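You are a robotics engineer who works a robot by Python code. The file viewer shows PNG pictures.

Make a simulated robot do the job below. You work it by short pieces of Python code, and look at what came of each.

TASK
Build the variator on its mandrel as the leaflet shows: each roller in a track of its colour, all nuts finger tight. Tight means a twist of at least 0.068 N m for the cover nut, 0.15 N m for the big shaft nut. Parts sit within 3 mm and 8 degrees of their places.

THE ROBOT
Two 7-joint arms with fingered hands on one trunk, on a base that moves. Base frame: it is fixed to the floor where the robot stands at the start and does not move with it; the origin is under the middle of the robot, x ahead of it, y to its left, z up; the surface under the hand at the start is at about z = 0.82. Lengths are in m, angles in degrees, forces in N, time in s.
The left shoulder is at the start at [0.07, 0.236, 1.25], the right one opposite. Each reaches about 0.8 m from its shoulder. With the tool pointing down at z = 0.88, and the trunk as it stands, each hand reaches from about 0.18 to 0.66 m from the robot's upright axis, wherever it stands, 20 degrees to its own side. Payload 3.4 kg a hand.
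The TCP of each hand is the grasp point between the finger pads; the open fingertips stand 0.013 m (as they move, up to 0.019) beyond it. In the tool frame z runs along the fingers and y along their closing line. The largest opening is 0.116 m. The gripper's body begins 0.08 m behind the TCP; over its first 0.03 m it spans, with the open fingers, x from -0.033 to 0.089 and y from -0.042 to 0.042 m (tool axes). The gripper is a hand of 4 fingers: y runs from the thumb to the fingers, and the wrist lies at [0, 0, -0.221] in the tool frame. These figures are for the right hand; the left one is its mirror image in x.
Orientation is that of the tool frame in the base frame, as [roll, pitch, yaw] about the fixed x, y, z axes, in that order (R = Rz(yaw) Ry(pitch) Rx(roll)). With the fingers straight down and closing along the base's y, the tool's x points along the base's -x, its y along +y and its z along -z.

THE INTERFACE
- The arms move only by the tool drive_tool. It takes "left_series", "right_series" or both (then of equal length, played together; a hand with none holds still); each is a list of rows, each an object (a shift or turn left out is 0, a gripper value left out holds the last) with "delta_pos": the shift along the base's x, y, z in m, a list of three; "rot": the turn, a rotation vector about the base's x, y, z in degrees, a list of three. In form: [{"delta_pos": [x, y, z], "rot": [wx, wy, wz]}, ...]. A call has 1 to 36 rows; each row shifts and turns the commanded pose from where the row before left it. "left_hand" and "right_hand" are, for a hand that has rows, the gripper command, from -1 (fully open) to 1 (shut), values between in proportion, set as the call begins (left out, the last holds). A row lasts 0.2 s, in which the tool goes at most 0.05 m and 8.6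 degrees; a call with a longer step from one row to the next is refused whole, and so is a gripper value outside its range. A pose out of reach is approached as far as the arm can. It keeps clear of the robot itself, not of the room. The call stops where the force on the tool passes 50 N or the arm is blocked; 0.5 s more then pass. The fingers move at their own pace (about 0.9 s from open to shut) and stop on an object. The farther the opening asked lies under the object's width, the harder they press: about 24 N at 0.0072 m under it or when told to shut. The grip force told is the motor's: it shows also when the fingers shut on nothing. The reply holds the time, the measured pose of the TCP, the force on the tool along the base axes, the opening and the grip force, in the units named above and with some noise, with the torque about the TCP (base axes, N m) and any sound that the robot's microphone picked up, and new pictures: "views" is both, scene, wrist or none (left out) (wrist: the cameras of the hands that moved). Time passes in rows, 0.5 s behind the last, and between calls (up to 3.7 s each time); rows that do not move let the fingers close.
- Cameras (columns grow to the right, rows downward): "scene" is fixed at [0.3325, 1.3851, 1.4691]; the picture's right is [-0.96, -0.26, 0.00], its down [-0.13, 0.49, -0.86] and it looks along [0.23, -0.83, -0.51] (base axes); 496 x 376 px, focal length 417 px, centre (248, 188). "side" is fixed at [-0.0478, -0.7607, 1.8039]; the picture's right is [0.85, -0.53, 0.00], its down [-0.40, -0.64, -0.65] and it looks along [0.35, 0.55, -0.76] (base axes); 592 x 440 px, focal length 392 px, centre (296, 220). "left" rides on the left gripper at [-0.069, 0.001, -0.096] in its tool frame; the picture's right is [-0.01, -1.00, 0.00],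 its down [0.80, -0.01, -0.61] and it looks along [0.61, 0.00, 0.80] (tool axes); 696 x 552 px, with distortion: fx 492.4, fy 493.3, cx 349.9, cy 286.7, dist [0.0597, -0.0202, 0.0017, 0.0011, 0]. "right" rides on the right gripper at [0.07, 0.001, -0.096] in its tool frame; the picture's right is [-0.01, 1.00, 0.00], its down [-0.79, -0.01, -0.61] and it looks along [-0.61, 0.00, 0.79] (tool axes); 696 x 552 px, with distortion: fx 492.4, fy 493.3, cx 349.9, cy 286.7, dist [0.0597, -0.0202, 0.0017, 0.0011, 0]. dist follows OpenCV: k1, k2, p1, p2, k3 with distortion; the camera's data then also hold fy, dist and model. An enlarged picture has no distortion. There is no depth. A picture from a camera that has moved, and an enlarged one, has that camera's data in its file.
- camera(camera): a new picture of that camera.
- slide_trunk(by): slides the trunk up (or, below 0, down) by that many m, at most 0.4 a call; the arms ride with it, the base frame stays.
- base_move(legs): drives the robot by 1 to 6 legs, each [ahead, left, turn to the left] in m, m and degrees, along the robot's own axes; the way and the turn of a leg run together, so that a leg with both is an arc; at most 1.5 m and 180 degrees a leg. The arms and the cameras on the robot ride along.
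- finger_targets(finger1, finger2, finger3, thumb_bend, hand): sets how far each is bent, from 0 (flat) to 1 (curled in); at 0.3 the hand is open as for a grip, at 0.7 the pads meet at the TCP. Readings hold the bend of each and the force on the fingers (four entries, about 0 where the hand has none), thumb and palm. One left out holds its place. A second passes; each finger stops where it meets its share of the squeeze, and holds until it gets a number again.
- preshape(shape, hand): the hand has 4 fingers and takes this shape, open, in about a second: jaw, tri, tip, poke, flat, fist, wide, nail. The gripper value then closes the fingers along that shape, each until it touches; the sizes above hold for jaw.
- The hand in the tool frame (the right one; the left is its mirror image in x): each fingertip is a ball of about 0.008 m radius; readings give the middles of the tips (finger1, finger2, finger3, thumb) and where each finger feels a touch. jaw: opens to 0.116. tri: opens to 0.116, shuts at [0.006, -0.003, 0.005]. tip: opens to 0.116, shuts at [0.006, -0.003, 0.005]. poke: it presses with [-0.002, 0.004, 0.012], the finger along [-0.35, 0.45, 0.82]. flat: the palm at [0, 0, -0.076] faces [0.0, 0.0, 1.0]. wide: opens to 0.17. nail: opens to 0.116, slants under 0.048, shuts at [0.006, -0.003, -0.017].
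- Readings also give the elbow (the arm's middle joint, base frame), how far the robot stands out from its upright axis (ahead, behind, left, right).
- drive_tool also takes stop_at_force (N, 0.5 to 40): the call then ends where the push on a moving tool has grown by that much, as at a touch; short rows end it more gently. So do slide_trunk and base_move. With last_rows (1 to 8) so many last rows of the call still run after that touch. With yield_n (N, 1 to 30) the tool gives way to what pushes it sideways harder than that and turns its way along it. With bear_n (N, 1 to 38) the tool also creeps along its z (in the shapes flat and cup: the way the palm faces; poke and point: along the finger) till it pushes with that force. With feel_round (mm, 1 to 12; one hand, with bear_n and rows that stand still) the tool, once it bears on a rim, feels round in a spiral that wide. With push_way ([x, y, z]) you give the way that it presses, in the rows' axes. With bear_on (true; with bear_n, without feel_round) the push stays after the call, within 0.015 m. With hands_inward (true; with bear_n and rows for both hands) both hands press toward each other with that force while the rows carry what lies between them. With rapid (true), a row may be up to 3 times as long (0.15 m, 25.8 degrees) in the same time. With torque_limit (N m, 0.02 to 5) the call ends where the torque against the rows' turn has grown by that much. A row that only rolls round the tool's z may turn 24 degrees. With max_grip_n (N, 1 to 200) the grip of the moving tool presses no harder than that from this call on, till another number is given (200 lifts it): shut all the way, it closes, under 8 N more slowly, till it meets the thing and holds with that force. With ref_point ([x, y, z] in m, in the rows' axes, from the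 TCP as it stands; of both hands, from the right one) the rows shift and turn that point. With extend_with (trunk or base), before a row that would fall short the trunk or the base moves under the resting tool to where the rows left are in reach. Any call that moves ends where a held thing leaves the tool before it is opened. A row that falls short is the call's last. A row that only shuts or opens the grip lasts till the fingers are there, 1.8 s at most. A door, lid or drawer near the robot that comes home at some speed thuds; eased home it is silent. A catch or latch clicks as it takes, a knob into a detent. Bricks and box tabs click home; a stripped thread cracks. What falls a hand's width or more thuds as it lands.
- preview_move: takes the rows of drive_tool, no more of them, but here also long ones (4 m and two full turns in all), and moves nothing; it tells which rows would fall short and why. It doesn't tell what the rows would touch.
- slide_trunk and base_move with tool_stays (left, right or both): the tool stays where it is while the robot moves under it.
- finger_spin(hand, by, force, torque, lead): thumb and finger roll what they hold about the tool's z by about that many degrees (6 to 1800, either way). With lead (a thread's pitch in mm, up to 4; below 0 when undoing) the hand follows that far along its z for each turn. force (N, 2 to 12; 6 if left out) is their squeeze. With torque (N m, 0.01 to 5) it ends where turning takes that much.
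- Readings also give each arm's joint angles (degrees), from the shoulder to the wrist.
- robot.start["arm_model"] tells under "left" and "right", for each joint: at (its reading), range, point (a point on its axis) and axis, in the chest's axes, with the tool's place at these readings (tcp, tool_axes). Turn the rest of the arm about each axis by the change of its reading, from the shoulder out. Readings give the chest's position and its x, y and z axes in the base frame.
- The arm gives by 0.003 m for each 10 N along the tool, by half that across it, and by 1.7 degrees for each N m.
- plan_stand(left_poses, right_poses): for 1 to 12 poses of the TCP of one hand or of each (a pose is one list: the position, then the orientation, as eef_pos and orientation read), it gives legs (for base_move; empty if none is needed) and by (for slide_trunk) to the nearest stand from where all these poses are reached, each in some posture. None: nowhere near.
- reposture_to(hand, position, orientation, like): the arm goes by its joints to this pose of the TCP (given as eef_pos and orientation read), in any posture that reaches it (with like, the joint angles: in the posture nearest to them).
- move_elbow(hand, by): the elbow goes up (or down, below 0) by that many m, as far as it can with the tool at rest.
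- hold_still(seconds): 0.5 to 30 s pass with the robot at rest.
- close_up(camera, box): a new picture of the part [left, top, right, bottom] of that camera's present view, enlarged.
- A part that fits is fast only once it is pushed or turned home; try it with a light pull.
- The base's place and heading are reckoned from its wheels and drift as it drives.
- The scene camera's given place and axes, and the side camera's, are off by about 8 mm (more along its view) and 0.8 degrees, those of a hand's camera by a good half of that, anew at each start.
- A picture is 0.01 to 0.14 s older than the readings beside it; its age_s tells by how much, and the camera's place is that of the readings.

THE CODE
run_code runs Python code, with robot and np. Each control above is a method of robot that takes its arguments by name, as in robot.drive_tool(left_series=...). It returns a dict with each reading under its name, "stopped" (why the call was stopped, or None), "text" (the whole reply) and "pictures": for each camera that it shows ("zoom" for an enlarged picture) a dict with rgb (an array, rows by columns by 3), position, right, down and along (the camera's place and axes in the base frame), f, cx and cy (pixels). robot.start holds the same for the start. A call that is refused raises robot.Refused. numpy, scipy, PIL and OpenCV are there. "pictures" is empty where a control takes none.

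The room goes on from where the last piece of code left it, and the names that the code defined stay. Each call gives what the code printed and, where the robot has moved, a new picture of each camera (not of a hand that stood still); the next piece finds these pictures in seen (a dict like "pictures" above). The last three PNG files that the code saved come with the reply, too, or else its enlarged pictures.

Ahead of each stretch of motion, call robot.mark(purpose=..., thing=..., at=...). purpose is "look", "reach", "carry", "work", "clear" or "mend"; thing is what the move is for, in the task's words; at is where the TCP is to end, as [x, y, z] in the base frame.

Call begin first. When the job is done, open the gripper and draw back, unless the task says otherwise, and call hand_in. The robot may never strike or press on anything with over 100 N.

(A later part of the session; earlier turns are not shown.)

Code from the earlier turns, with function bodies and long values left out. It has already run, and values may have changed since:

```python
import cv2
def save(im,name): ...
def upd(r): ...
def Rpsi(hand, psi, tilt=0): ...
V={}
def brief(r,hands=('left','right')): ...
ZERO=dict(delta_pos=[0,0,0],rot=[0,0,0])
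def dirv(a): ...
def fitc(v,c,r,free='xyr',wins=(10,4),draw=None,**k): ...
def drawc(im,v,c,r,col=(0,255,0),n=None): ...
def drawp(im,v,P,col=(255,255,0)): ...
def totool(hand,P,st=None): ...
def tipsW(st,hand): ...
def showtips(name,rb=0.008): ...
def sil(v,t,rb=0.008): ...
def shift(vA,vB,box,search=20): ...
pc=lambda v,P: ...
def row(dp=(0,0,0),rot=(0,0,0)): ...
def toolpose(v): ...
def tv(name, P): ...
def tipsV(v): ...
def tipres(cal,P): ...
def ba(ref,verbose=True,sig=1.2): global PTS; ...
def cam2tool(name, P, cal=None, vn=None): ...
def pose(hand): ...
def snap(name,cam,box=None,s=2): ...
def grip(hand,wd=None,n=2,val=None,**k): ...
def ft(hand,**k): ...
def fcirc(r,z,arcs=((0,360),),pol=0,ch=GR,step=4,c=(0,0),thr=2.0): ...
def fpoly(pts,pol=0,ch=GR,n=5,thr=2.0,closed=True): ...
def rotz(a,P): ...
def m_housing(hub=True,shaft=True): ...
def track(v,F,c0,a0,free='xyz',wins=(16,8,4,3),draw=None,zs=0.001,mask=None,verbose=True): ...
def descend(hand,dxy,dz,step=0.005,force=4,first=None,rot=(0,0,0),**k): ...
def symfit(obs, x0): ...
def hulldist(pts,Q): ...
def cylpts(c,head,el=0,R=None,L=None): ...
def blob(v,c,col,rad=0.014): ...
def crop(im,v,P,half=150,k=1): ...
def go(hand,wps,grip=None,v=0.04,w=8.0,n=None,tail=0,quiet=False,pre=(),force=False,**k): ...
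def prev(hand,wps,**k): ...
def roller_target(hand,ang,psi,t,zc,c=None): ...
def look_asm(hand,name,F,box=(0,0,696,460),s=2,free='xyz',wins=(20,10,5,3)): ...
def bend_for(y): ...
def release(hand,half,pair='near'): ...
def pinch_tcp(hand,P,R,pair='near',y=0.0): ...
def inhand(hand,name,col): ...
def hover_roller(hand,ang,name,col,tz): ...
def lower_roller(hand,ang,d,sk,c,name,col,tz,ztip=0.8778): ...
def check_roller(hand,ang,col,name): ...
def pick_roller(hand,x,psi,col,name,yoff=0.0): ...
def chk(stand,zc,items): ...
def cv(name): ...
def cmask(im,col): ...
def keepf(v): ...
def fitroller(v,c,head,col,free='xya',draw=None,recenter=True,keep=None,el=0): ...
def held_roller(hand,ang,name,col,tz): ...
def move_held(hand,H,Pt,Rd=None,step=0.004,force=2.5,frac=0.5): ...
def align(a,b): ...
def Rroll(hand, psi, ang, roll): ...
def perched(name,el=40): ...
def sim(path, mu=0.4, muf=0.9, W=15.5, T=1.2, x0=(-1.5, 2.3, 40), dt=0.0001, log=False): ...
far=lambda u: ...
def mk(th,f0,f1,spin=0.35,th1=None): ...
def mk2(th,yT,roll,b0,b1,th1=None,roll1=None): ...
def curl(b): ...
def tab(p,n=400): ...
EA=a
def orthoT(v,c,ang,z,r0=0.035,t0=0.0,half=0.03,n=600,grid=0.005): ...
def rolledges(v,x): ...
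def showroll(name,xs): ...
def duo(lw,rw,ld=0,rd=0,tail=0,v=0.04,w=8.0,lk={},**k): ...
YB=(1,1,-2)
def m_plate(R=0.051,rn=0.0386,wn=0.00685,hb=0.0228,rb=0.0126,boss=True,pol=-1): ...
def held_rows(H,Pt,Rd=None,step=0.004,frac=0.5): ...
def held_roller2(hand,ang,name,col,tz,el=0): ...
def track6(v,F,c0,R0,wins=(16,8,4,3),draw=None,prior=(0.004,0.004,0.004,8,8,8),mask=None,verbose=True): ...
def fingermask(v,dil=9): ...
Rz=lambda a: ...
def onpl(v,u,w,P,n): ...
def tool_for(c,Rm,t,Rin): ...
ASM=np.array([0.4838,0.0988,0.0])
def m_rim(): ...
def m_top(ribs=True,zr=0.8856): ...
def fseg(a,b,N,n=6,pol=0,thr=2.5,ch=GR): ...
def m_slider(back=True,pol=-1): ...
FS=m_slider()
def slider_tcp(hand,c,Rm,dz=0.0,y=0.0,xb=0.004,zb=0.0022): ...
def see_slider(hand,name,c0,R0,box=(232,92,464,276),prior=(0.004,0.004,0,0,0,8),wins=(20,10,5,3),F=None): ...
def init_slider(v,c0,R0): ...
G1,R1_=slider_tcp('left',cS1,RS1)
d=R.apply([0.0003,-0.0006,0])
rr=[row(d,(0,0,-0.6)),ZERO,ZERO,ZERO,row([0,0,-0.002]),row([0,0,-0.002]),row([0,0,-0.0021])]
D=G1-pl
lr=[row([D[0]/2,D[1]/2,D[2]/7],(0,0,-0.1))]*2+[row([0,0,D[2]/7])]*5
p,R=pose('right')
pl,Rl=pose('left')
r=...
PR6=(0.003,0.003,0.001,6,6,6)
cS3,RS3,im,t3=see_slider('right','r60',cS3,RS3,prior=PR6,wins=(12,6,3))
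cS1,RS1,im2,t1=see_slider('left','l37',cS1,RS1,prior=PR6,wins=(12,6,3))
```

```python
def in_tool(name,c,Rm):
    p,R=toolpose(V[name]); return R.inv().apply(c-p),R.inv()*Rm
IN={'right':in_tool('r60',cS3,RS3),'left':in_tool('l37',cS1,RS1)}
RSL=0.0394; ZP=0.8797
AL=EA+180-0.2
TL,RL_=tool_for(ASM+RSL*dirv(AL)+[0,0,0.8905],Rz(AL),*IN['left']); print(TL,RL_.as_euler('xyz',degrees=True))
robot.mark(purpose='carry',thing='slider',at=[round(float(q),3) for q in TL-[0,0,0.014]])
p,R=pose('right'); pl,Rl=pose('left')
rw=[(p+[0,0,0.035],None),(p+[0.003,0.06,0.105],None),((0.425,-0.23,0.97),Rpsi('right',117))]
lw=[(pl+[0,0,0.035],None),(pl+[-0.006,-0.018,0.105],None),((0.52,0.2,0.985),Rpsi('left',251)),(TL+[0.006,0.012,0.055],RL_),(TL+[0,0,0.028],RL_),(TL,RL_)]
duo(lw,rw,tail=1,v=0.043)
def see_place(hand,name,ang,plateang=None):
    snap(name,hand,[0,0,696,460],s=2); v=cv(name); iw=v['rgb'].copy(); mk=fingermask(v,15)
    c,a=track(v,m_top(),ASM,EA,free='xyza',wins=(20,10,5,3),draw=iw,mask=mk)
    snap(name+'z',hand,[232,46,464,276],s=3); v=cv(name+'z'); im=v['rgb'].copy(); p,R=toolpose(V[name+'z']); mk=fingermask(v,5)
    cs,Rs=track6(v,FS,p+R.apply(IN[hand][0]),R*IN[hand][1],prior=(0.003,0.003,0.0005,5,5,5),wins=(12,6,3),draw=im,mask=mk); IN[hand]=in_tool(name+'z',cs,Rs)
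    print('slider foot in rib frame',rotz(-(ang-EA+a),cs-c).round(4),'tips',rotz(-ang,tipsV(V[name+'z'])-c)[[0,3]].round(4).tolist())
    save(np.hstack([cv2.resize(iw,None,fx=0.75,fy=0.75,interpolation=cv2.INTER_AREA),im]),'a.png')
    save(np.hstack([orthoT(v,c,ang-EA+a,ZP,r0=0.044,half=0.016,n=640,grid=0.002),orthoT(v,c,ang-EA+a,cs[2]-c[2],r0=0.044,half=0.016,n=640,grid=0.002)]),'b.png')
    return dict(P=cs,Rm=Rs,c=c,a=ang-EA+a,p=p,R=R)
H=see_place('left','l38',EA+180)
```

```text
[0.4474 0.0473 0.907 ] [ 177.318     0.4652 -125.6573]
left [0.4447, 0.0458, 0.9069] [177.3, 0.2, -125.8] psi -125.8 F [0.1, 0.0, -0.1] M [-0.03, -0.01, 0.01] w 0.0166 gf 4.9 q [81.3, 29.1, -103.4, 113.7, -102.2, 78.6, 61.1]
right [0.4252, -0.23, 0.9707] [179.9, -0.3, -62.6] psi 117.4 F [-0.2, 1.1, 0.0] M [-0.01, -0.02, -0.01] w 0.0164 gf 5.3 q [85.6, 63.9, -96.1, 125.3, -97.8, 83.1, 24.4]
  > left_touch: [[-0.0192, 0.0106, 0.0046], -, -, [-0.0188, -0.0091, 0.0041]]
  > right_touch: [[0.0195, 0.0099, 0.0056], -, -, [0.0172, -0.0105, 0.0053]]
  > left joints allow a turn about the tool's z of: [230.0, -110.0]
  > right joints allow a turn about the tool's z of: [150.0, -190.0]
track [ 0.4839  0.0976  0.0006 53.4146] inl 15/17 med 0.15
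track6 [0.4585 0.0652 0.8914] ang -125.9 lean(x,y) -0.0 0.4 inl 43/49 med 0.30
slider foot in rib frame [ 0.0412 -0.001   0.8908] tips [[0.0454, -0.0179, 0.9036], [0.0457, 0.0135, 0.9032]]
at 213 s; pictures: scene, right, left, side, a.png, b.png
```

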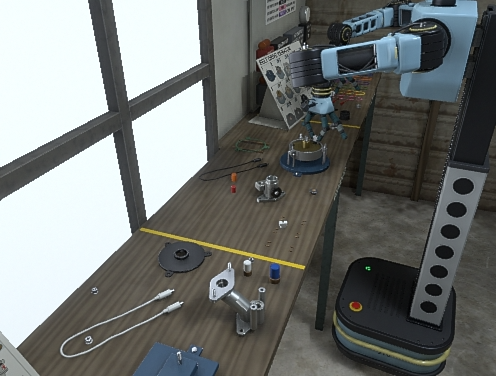

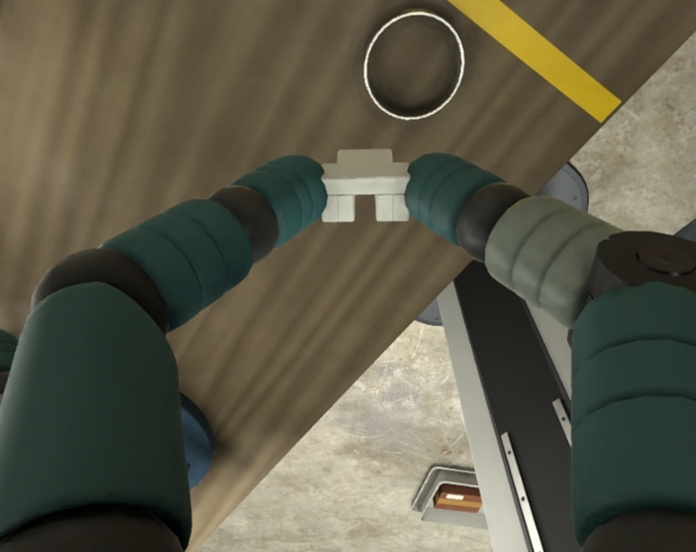

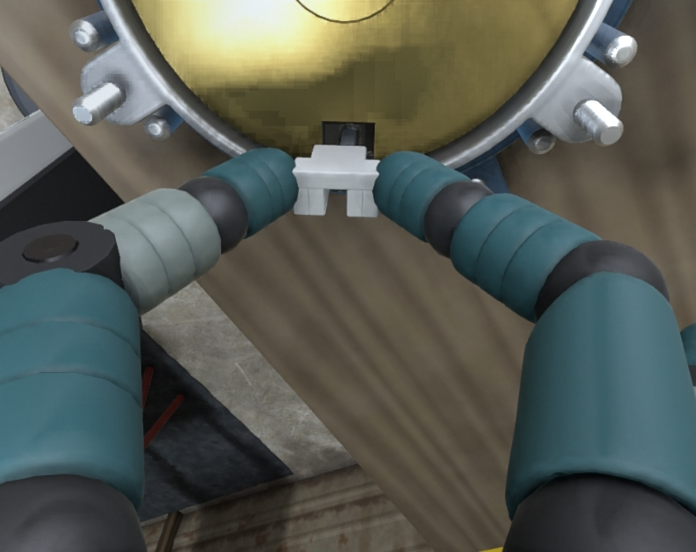

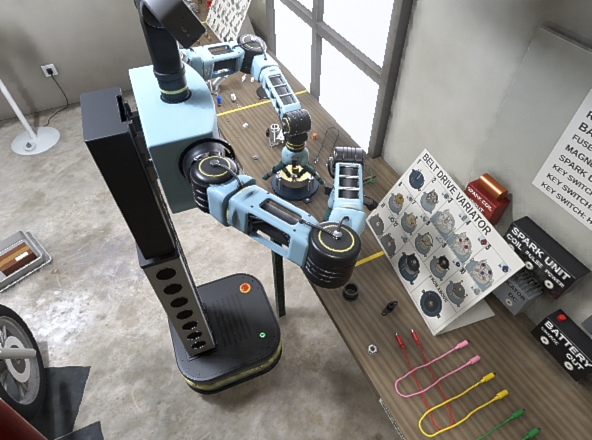

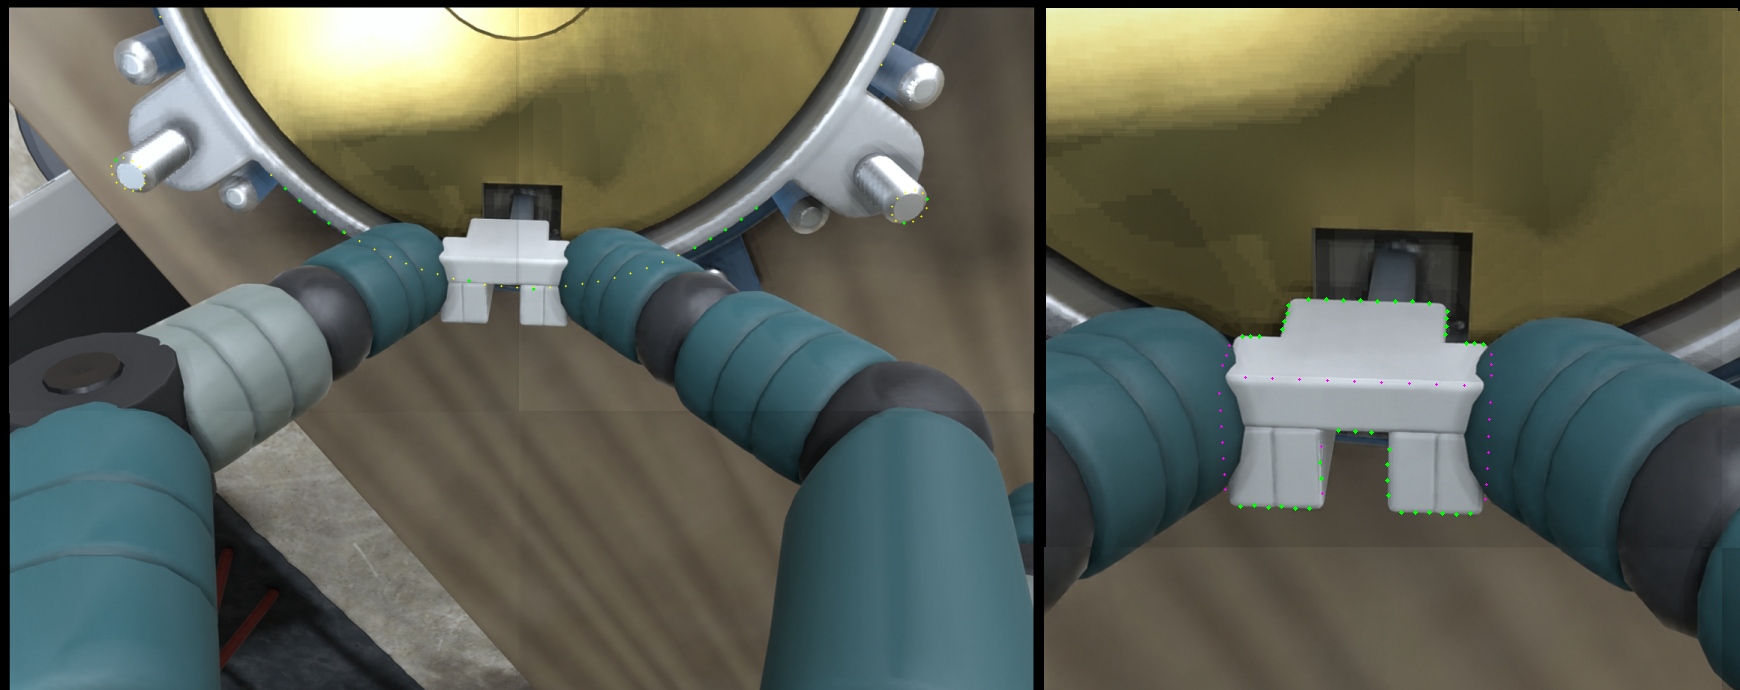

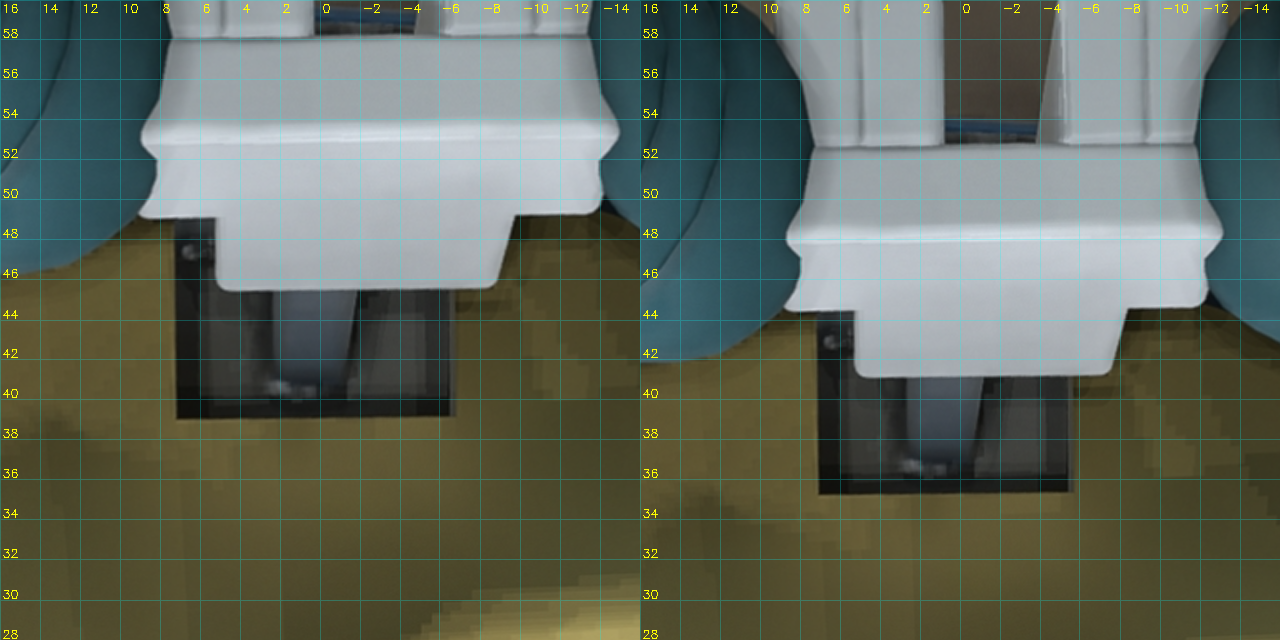

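```python
ZP=0.8807
def slider_move(hand,H,t=0.0,z=0.887,r=None,da=0.0,force=None,step=0.004,frac=0.5,tail=1):
    Pt=H['c']+rotz(H['a'],[r or RSL,t,z]); Rd=Rz(H['a']+da)*H['Rm'].inv()
    rr=held_rows(H,Pt,Rd,step=step,frac=frac)+[ZERO]*tail; k=dict(stop_at_force=force) if force else {}
    q=upd(robot.drive_tool(**{hand+'_series':rr},**k)); brief(q,(hand,)); print(q[hand+'_finger forces'],q[hand+'_fingertips'])
slider_move('left',H,t=0.0003,z=0.8872,da=0.6)
H=see_place('left','l39',EA+180)
```

```text
left [0.4462, 0.0455, 0.9043] [176.9, 0.4, -125.8] psi -125.8 F [-0.7, -0.1, 0.0] M [-0.03, 0.01, -0.02] w 0.0166 gf 5.2 q [81.1, 28.5, -103.6, 112.5, -102.1, 78.7, 60.6]
  > left_touch: [[-0.0195, 0.0107, 0.0052], -, -, [-0.0188, -0.0093, 0.0039]]
  > right_touch: [[0.0199, 0.0102, 0.0043], -, -, [0.0184, -0.0104, 0.0052]]
  > left joints allow a turn about the tool's z of: [230.0, -110.0]
[5.0, 0.0, 0.0, 0.0, 5.0, 0.1] [[-0.0191, 0.0167, 0.0045], [0.0194, 0.0923, -0.0104], [0.0194, -0.0919, -0.0116], [-0.0189, -0.0147, 0.0035]]
track [ 0.4829  0.0988 -0.0002 54.4097] inl 9/9 med 0.29
track6 [0.4604 0.065  0.8881] ang -126.0 lean(x,y) 0.4 -0.1 inl 41/46 med 0.25
slider foot in rib frame [0.0406 0.0013 0.8883] tips [[0.045, -0.0147, 0.9009], [0.0453, 0.0167, 0.9003]]
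at 214 s; pictures: scene, left, side, a.png, b.png
```

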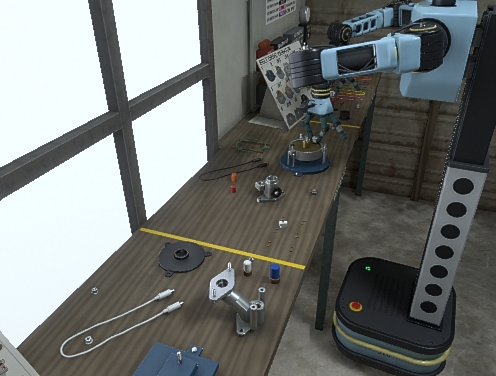

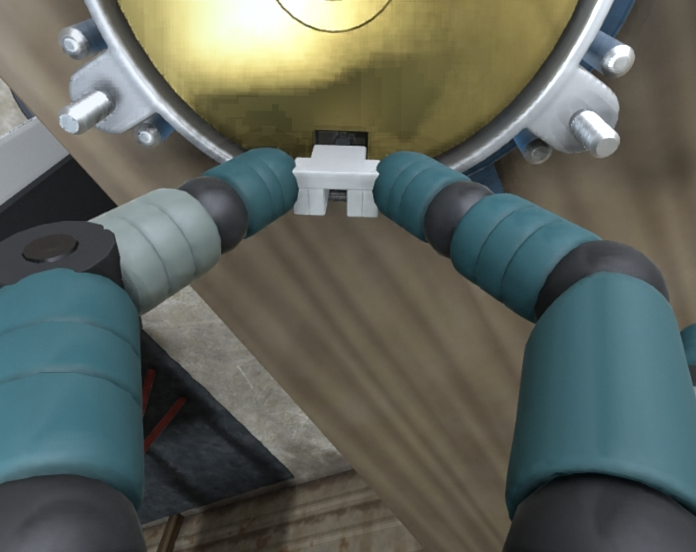

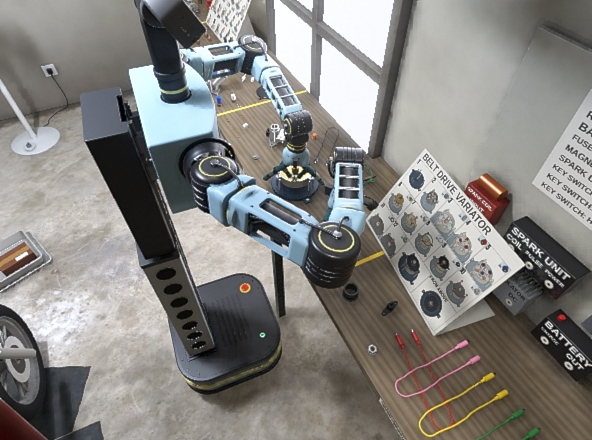

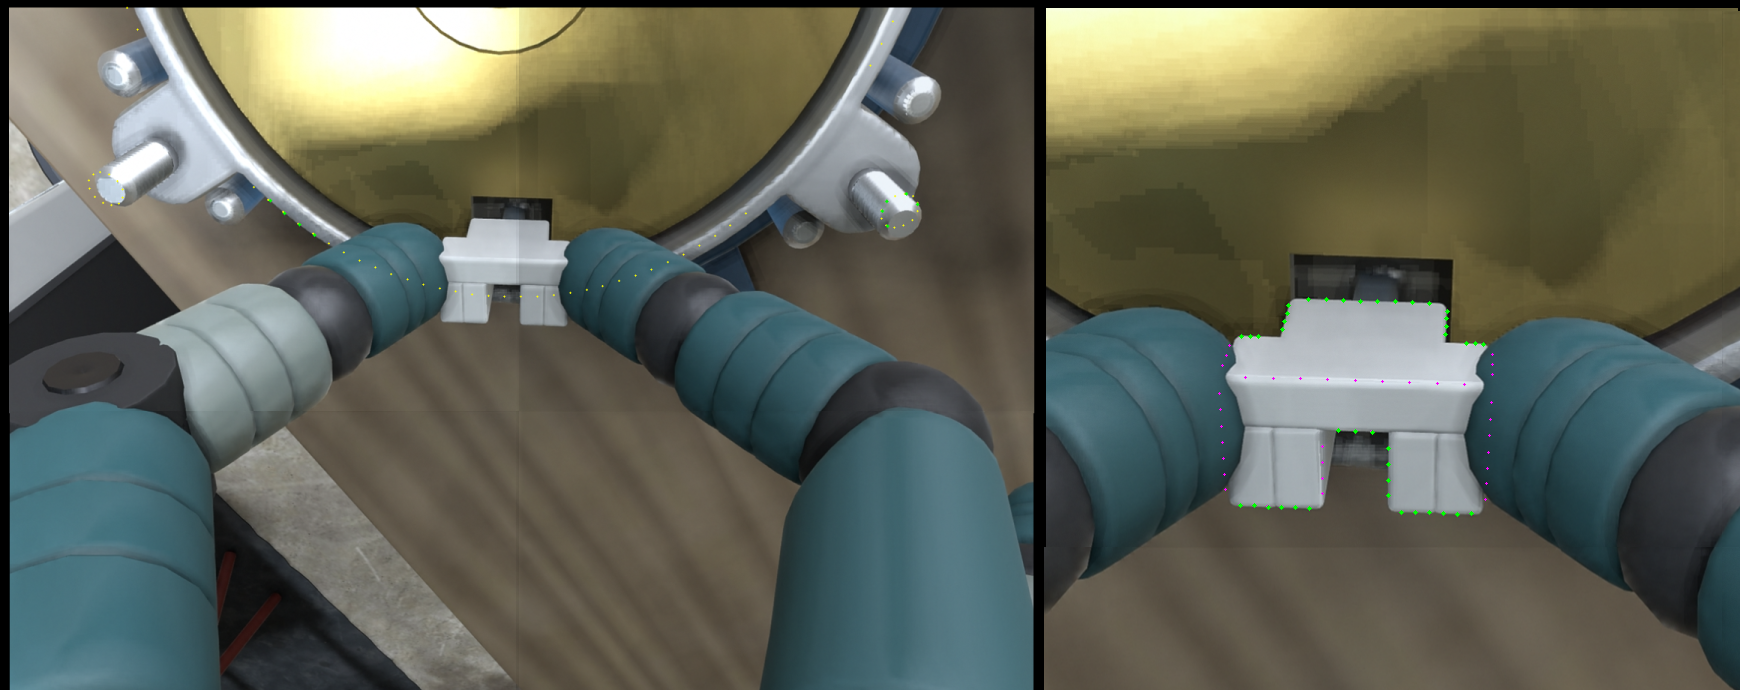

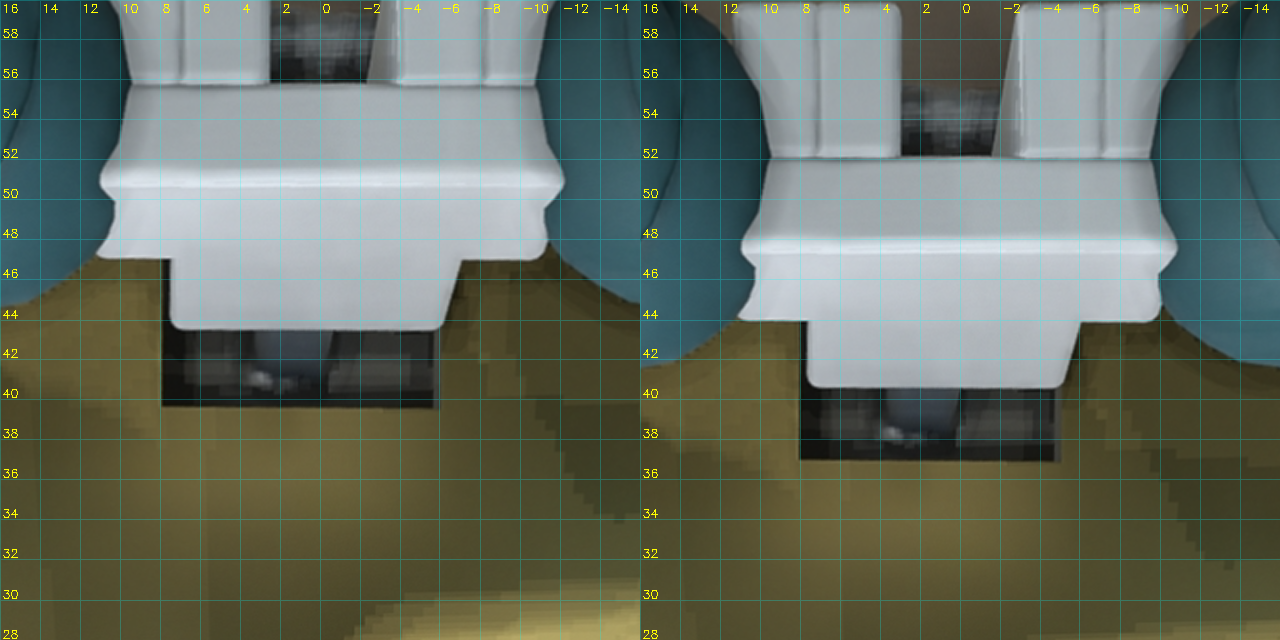

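```python
r=descend('left',rotz(H['a'],[-0.0002,-0.0003,0]),-0.0100,step=0.0025,force=2.0)
def see_place(hand,name,ang):
    snap(name,hand,[0,0,696,460],s=2); v=cv(name); iw=v['rgb'].copy(); mk=fingermask(v,15)
    Fp=[fcirc(0.051,0,arcs=[(-70,-25),(25,70)],pol=-1,ch=YB,step=2,thr=6),fpoly([[0.042,0.00685,0],[0.0386,0.00685,0],[0.0386,-0.00685,0],[0.042,-0.00685,0]],pol=1,ch=YB,n=8,closed=False,thr=6)]
    Fp[1]['N']=np.array([[0,1,0]]*8+[[-1,0,0]]*8+[[0,-1,0]]*8,float)
    c,a=track(v,Fp,ASM+[0,0,ZP],ang,free='xyza',wins=(24,12,5,3),draw=iw,mask=mk,zs=0.0005); c=c-[0,0,ZP]
    snap(name+'z',hand,[232,46,464,276],s=3); v=cv(name+'z'); im=v['rgb'].copy(); p,R=toolpose(V[name+'z']); mk=fingermask(v,5)
    cs,Rs=track6(v,FS,p+R.apply(IN[hand][0]),R*IN[hand][1],prior=(0.003,0.003,0.0005,5,5,5),wins=(12,6,3),draw=im,mask=mk); IN[hand]=in_tool(name+'z',cs,Rs)
    print('slider foot in notch frame',rotz(-a,cs-c).round(4),'tips',rotz(-a,tipsV(V[name+'z'])-c)[[0,3]].round(4).tolist())
    save(np.hstack([cv2.resize(iw,None,fx=0.75,fy=0.75,interpolation=cv2.INTER_AREA),im]),'a.png')
    save(orthoT(v,c,a,ZP,r0=0.044,half=0.016,n=640,grid=0.002),'b.png')
    return dict(P=cs,Rm=Rs,c=c,a=a,p=p,R=R)
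H=see_place('left','l40',EA+180)
```

```text
STOPPED: stopped in row 4 (left hand): the force on the tool changed by as much as was asked; the commanded pose now lies on the row's line, as far along as the tool got
left [0.4462, 0.0445, 0.901] [176.9, 0.6, -125.8] psi -125.8 F [-0.4, 0.3, 0.3] M [0.03, 0.01, 0.0] w 0.0164 gf 5.4 q [80.8, 28.3, -103.7, 112.2, -102.4, 78.6, 60.6]
  > left_touch: [[-0.0196, 0.0111, 0.0044], -, -, [-0.0192, -0.009, 0.0044]]
  > right_touch: [[0.0184, 0.0104, 0.005], -, -, [0.0176, -0.0098, 0.005]]
  > left joints allow a turn about the tool's z of: [230.0, -110.0]
  > stopped in row 4 (left hand): the force on the tool changed by as much as was asked; the commanded pose now lies on the row's line, as far along as the tool got
[5.6, 0.0, 0.0, 0.0, 5.7, 0.0]
track [  0.483    0.0973   0.8808 234.0839] inl 61/64 med 0.49
track6 [0.4601 0.0648 0.8862] ang -126.2 lean(x,y) 1.9 -0.3 inl 43/54 med 0.42
slider foot in notch frame [0.0397 0.0005 0.8861] tips [[0.0446, -0.0146, 0.8977], [0.0442, 0.0161, 0.8976]]
at 215 s; pictures: scene, side, a.png, b.png
```

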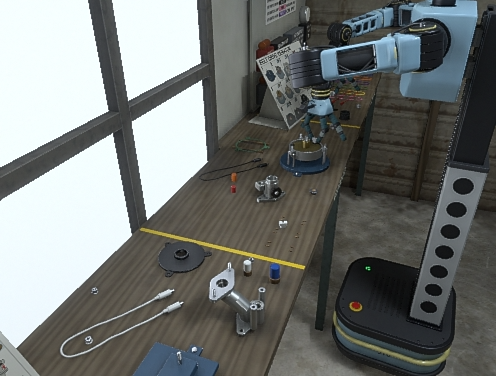

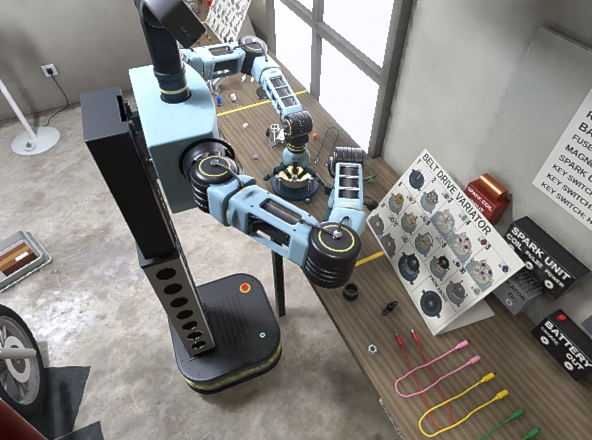

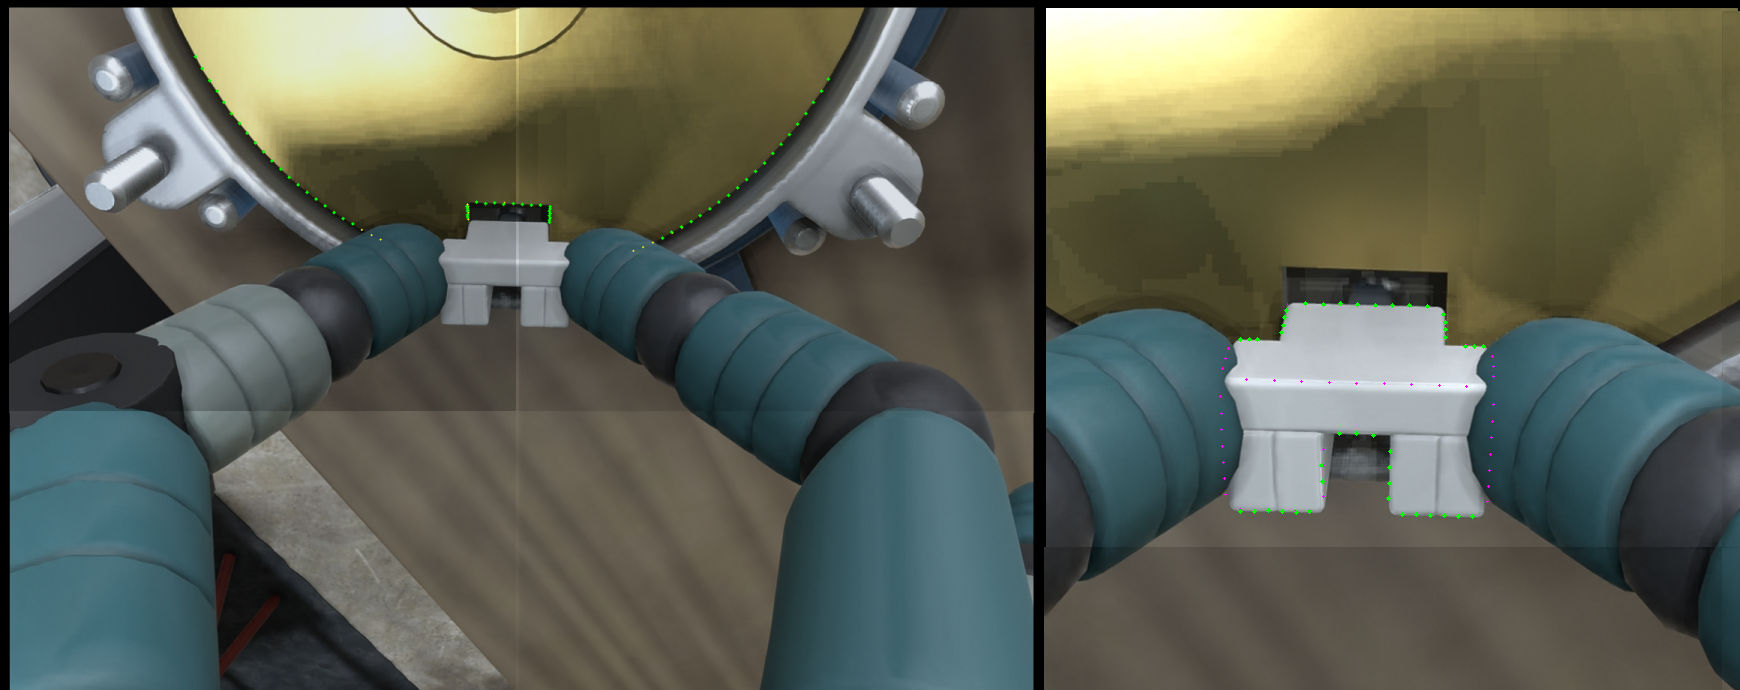

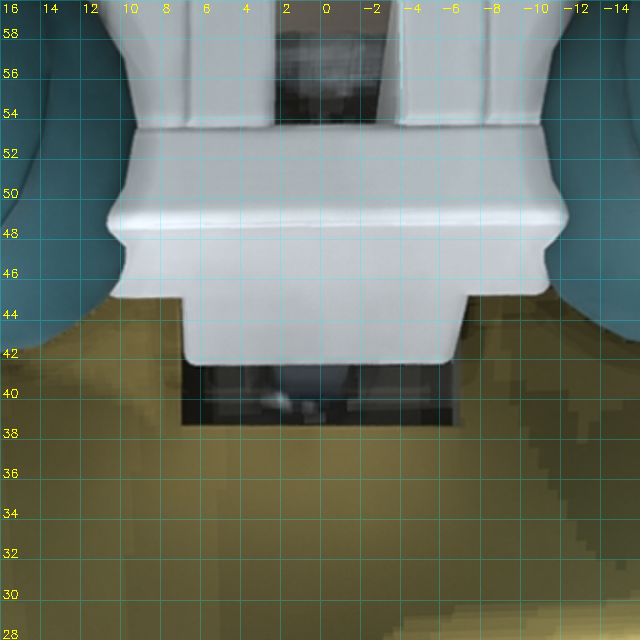

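```python
slider_move('left',H,t=-0.0001,r=0.0392,z=0.8865,frac=1)
H=see_place('left','l41',EA+180)
```

```text
left [0.4473, 0.0467, 0.9017] [178.7, 1.4, -125.8] psi -125.8 F [-0.5, 0.2, 0.0] M [-0.01, -0.01, 0.01] w 0.0165 gf 5.3 q [81.1, 28.8, -104.3, 114.1, -104.7, 78.3, 62.5]
  > left_touch: [[-0.0189, 0.0116, 0.0031], -, -, [-0.0189, -0.0092, 0.0038]]
  > right_touch: [[0.0184, 0.0104, 0.0048], -, -, [0.0176, -0.01, 0.0048]]
  > left joints allow a turn about the tool's z of: [230.0, -110.0]
[5.4, 0.0, 0.0, 0.0, 5.5, 0.0] [[-0.0185, 0.0159, 0.0051], [0.0194, 0.0923, -0.0104], [0.0194, -0.0919, -0.0116], [-0.0189, -0.0147, 0.0035]]
track [  0.4842   0.0978   0.8807 234.183 ] inl 61/63 med 0.48
track6 [0.4613 0.0663 0.887 ] ang -125.8 lean(x,y) -0.6 0.2 inl 45/53 med 0.25
slider foot in notch frame [ 0.0389 -0.0001  0.887 ] tips [[0.0443, -0.0157, 0.8979], [0.0438, 0.0149, 0.8988]]
at 216 s; pictures: scene, side, a.png, b.png
```

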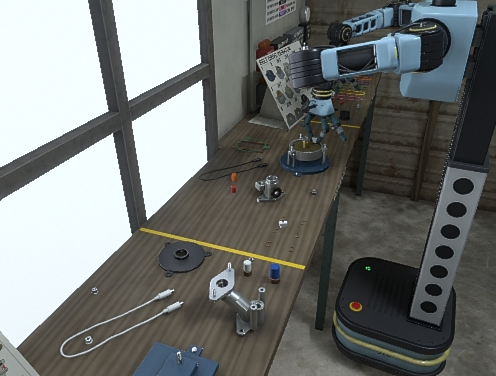

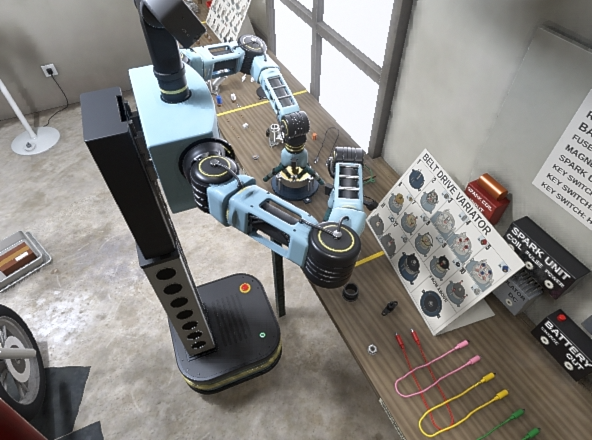

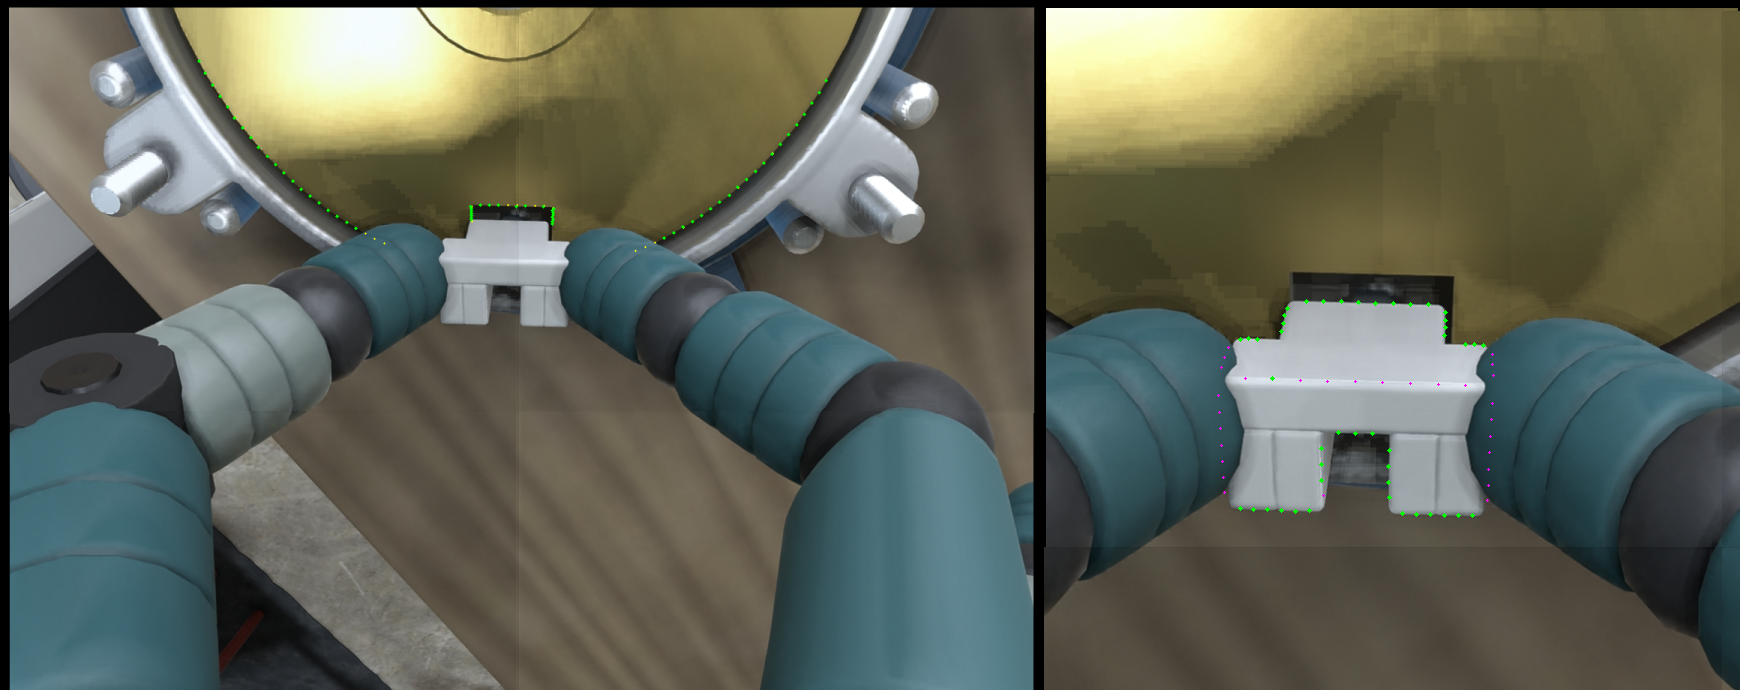

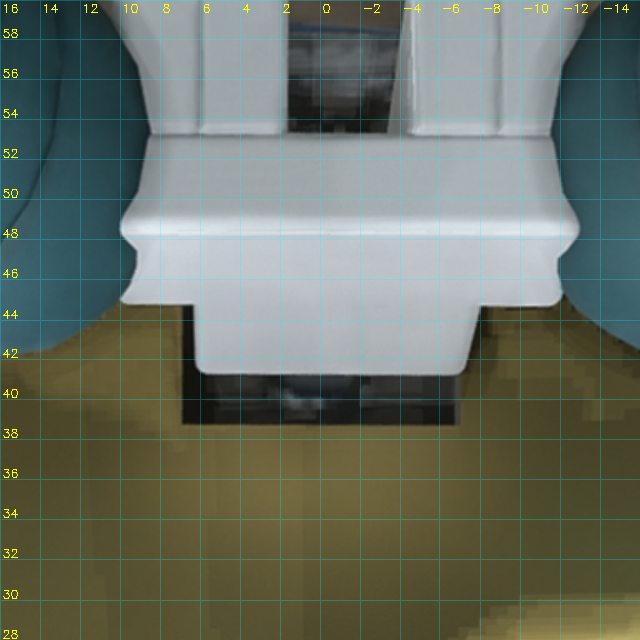

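```python
r=descend('left',rotz(H['a'],[0.0002,0.0001,0]),-0.0090,step=0.0023,force=2.0)
H=see_place('left','l42',EA+180)
```

```text
STOPPED: stopped in row 4 (left hand): the force on the tool changed by as much as was asked; the commanded pose now lies on the row's line, as far along as the tool got
left [0.448, 0.0476, 0.8938] [178.7, 1.5, -125.7] psi -125.7 F [-0.1, 3.3, 0.5] M [0.04, -0.03, 0.04] w 0.0171 gf 5.0 q [80.4, 28.5, -104.8, 113.4, -105.6, 77.8, 62.5]
  > left_touch: [[-0.0191, 0.0098, 0.0052], -, -, [-0.016, -0.0143, 0.0077]]
  > right_touch: [[0.018, 0.0103, 0.005], -, -, [0.0176, -0.0098, 0.0058]]
  > left joints allow a turn about the tool's z of: [230.0, -110.0]
  > stopped in row 4 (left hand): the force on the tool changed by as much as was asked; the commanded pose now lies on the row's line, as far along as the tool got
[3.8, 0.1, 0.0, 0.1, 6.4, 0.0]
track [  0.4845   0.0986   0.8802 234.7623] inl 53/59 med 0.37
track6 [0.4623 0.0664 0.8793] ang -127.5 lean(x,y) -0.8 1.5 inl 43/48 med 0.28
slider foot in notch frame [0.0392 0.0005 0.8799] tips [[0.0439, -0.0158, 0.8906], [0.0443, 0.0159, 0.8889]]
at 218 s; pictures: scene, left, side, a.png, b.png
```

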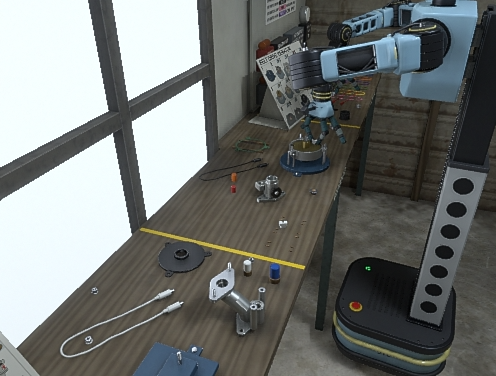

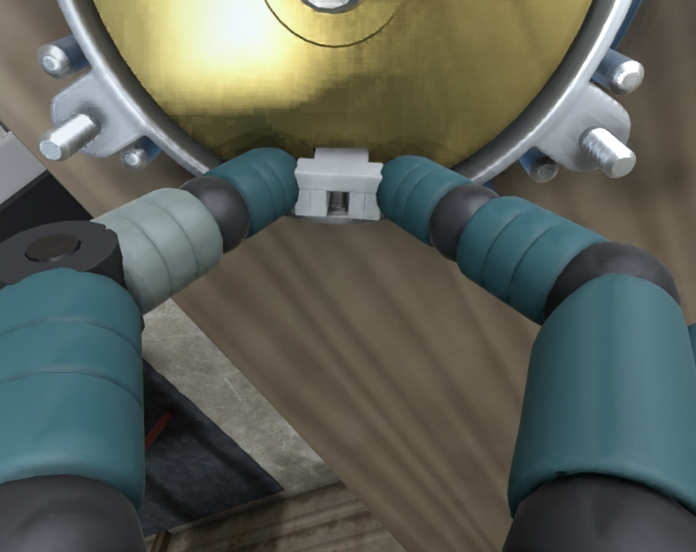

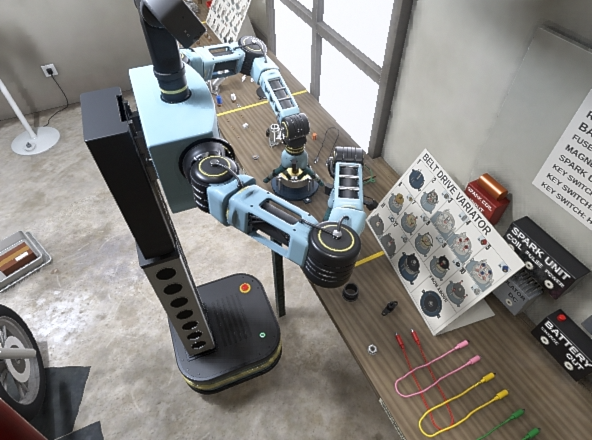

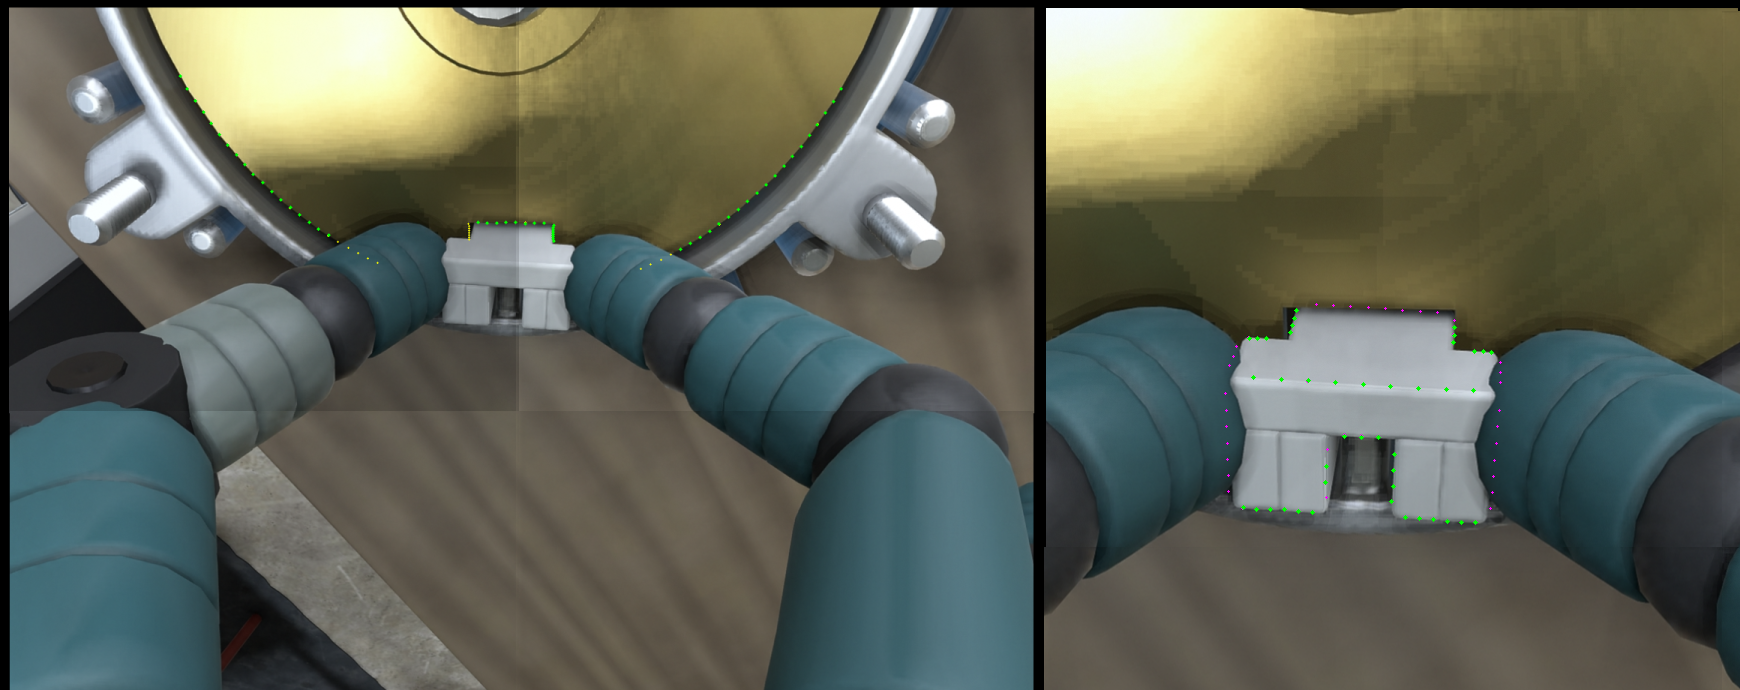

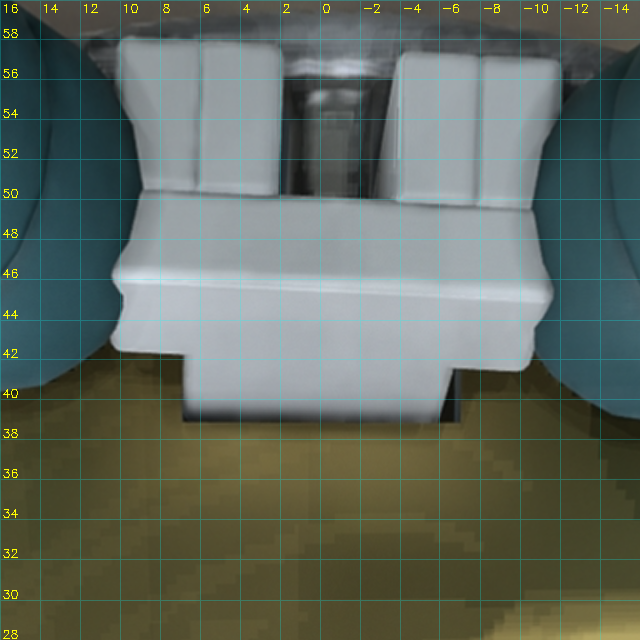

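```python
r=upd(robot.drive_tool(left_series=[row(rotz(H['a'],[-0.0014,0,0.0006])),ZERO,ZERO])); brief(r,('left',)); print(r['left_finger forces'],r['left_fingertips'],r['left_mean force'])
H=see_place('left','l43',EA+180)
```

```text
left [0.448, 0.0462, 0.8952] [178.7, 1.5, -125.8] psi -125.8 F [1.1, 1.1, 2.4] M [0.03, -0.09, -0.02] w 0.0165 gf 6.1 q [80.5, 28.6, -104.7, 113.4, -105.4, 77.8, 62.2]
  > left_touch: [[-0.0186, 0.0115, 0.0059], -, -, [-0.0183, -0.0117, 0.0108]]
  > right_touch: [[0.0181, 0.0098, 0.005], -, -, [0.0185, -0.0102, 0.0056]]
  > left joints allow a turn about the tool's z of: [230.0, -110.0]
[4.4, 0.0, 0.0, 0.0, 8.4, 0.0] [[-0.0193, 0.0166, 0.0058], [0.0194, 0.0923, -0.0104], [0.0194, -0.0919, -0.0116], [-0.0197, -0.0147, 0.0077]] [0.56, -0.41, 2.4]
track [  0.4845   0.099    0.8805 234.5472] inl 46/46 med 0.28
track6 [0.4627 0.066  0.8805] ang -124.4 lean(x,y) -0.7 -1.6 inl 13/20 med 0.78
slider foot in notch frame [0.0395 0.0014 0.8808] tips [[0.0439, -0.0149, 0.8909], [0.0436, 0.0163, 0.8884]]
at 219 s; pictures: scene, side, a.png, b.png
```

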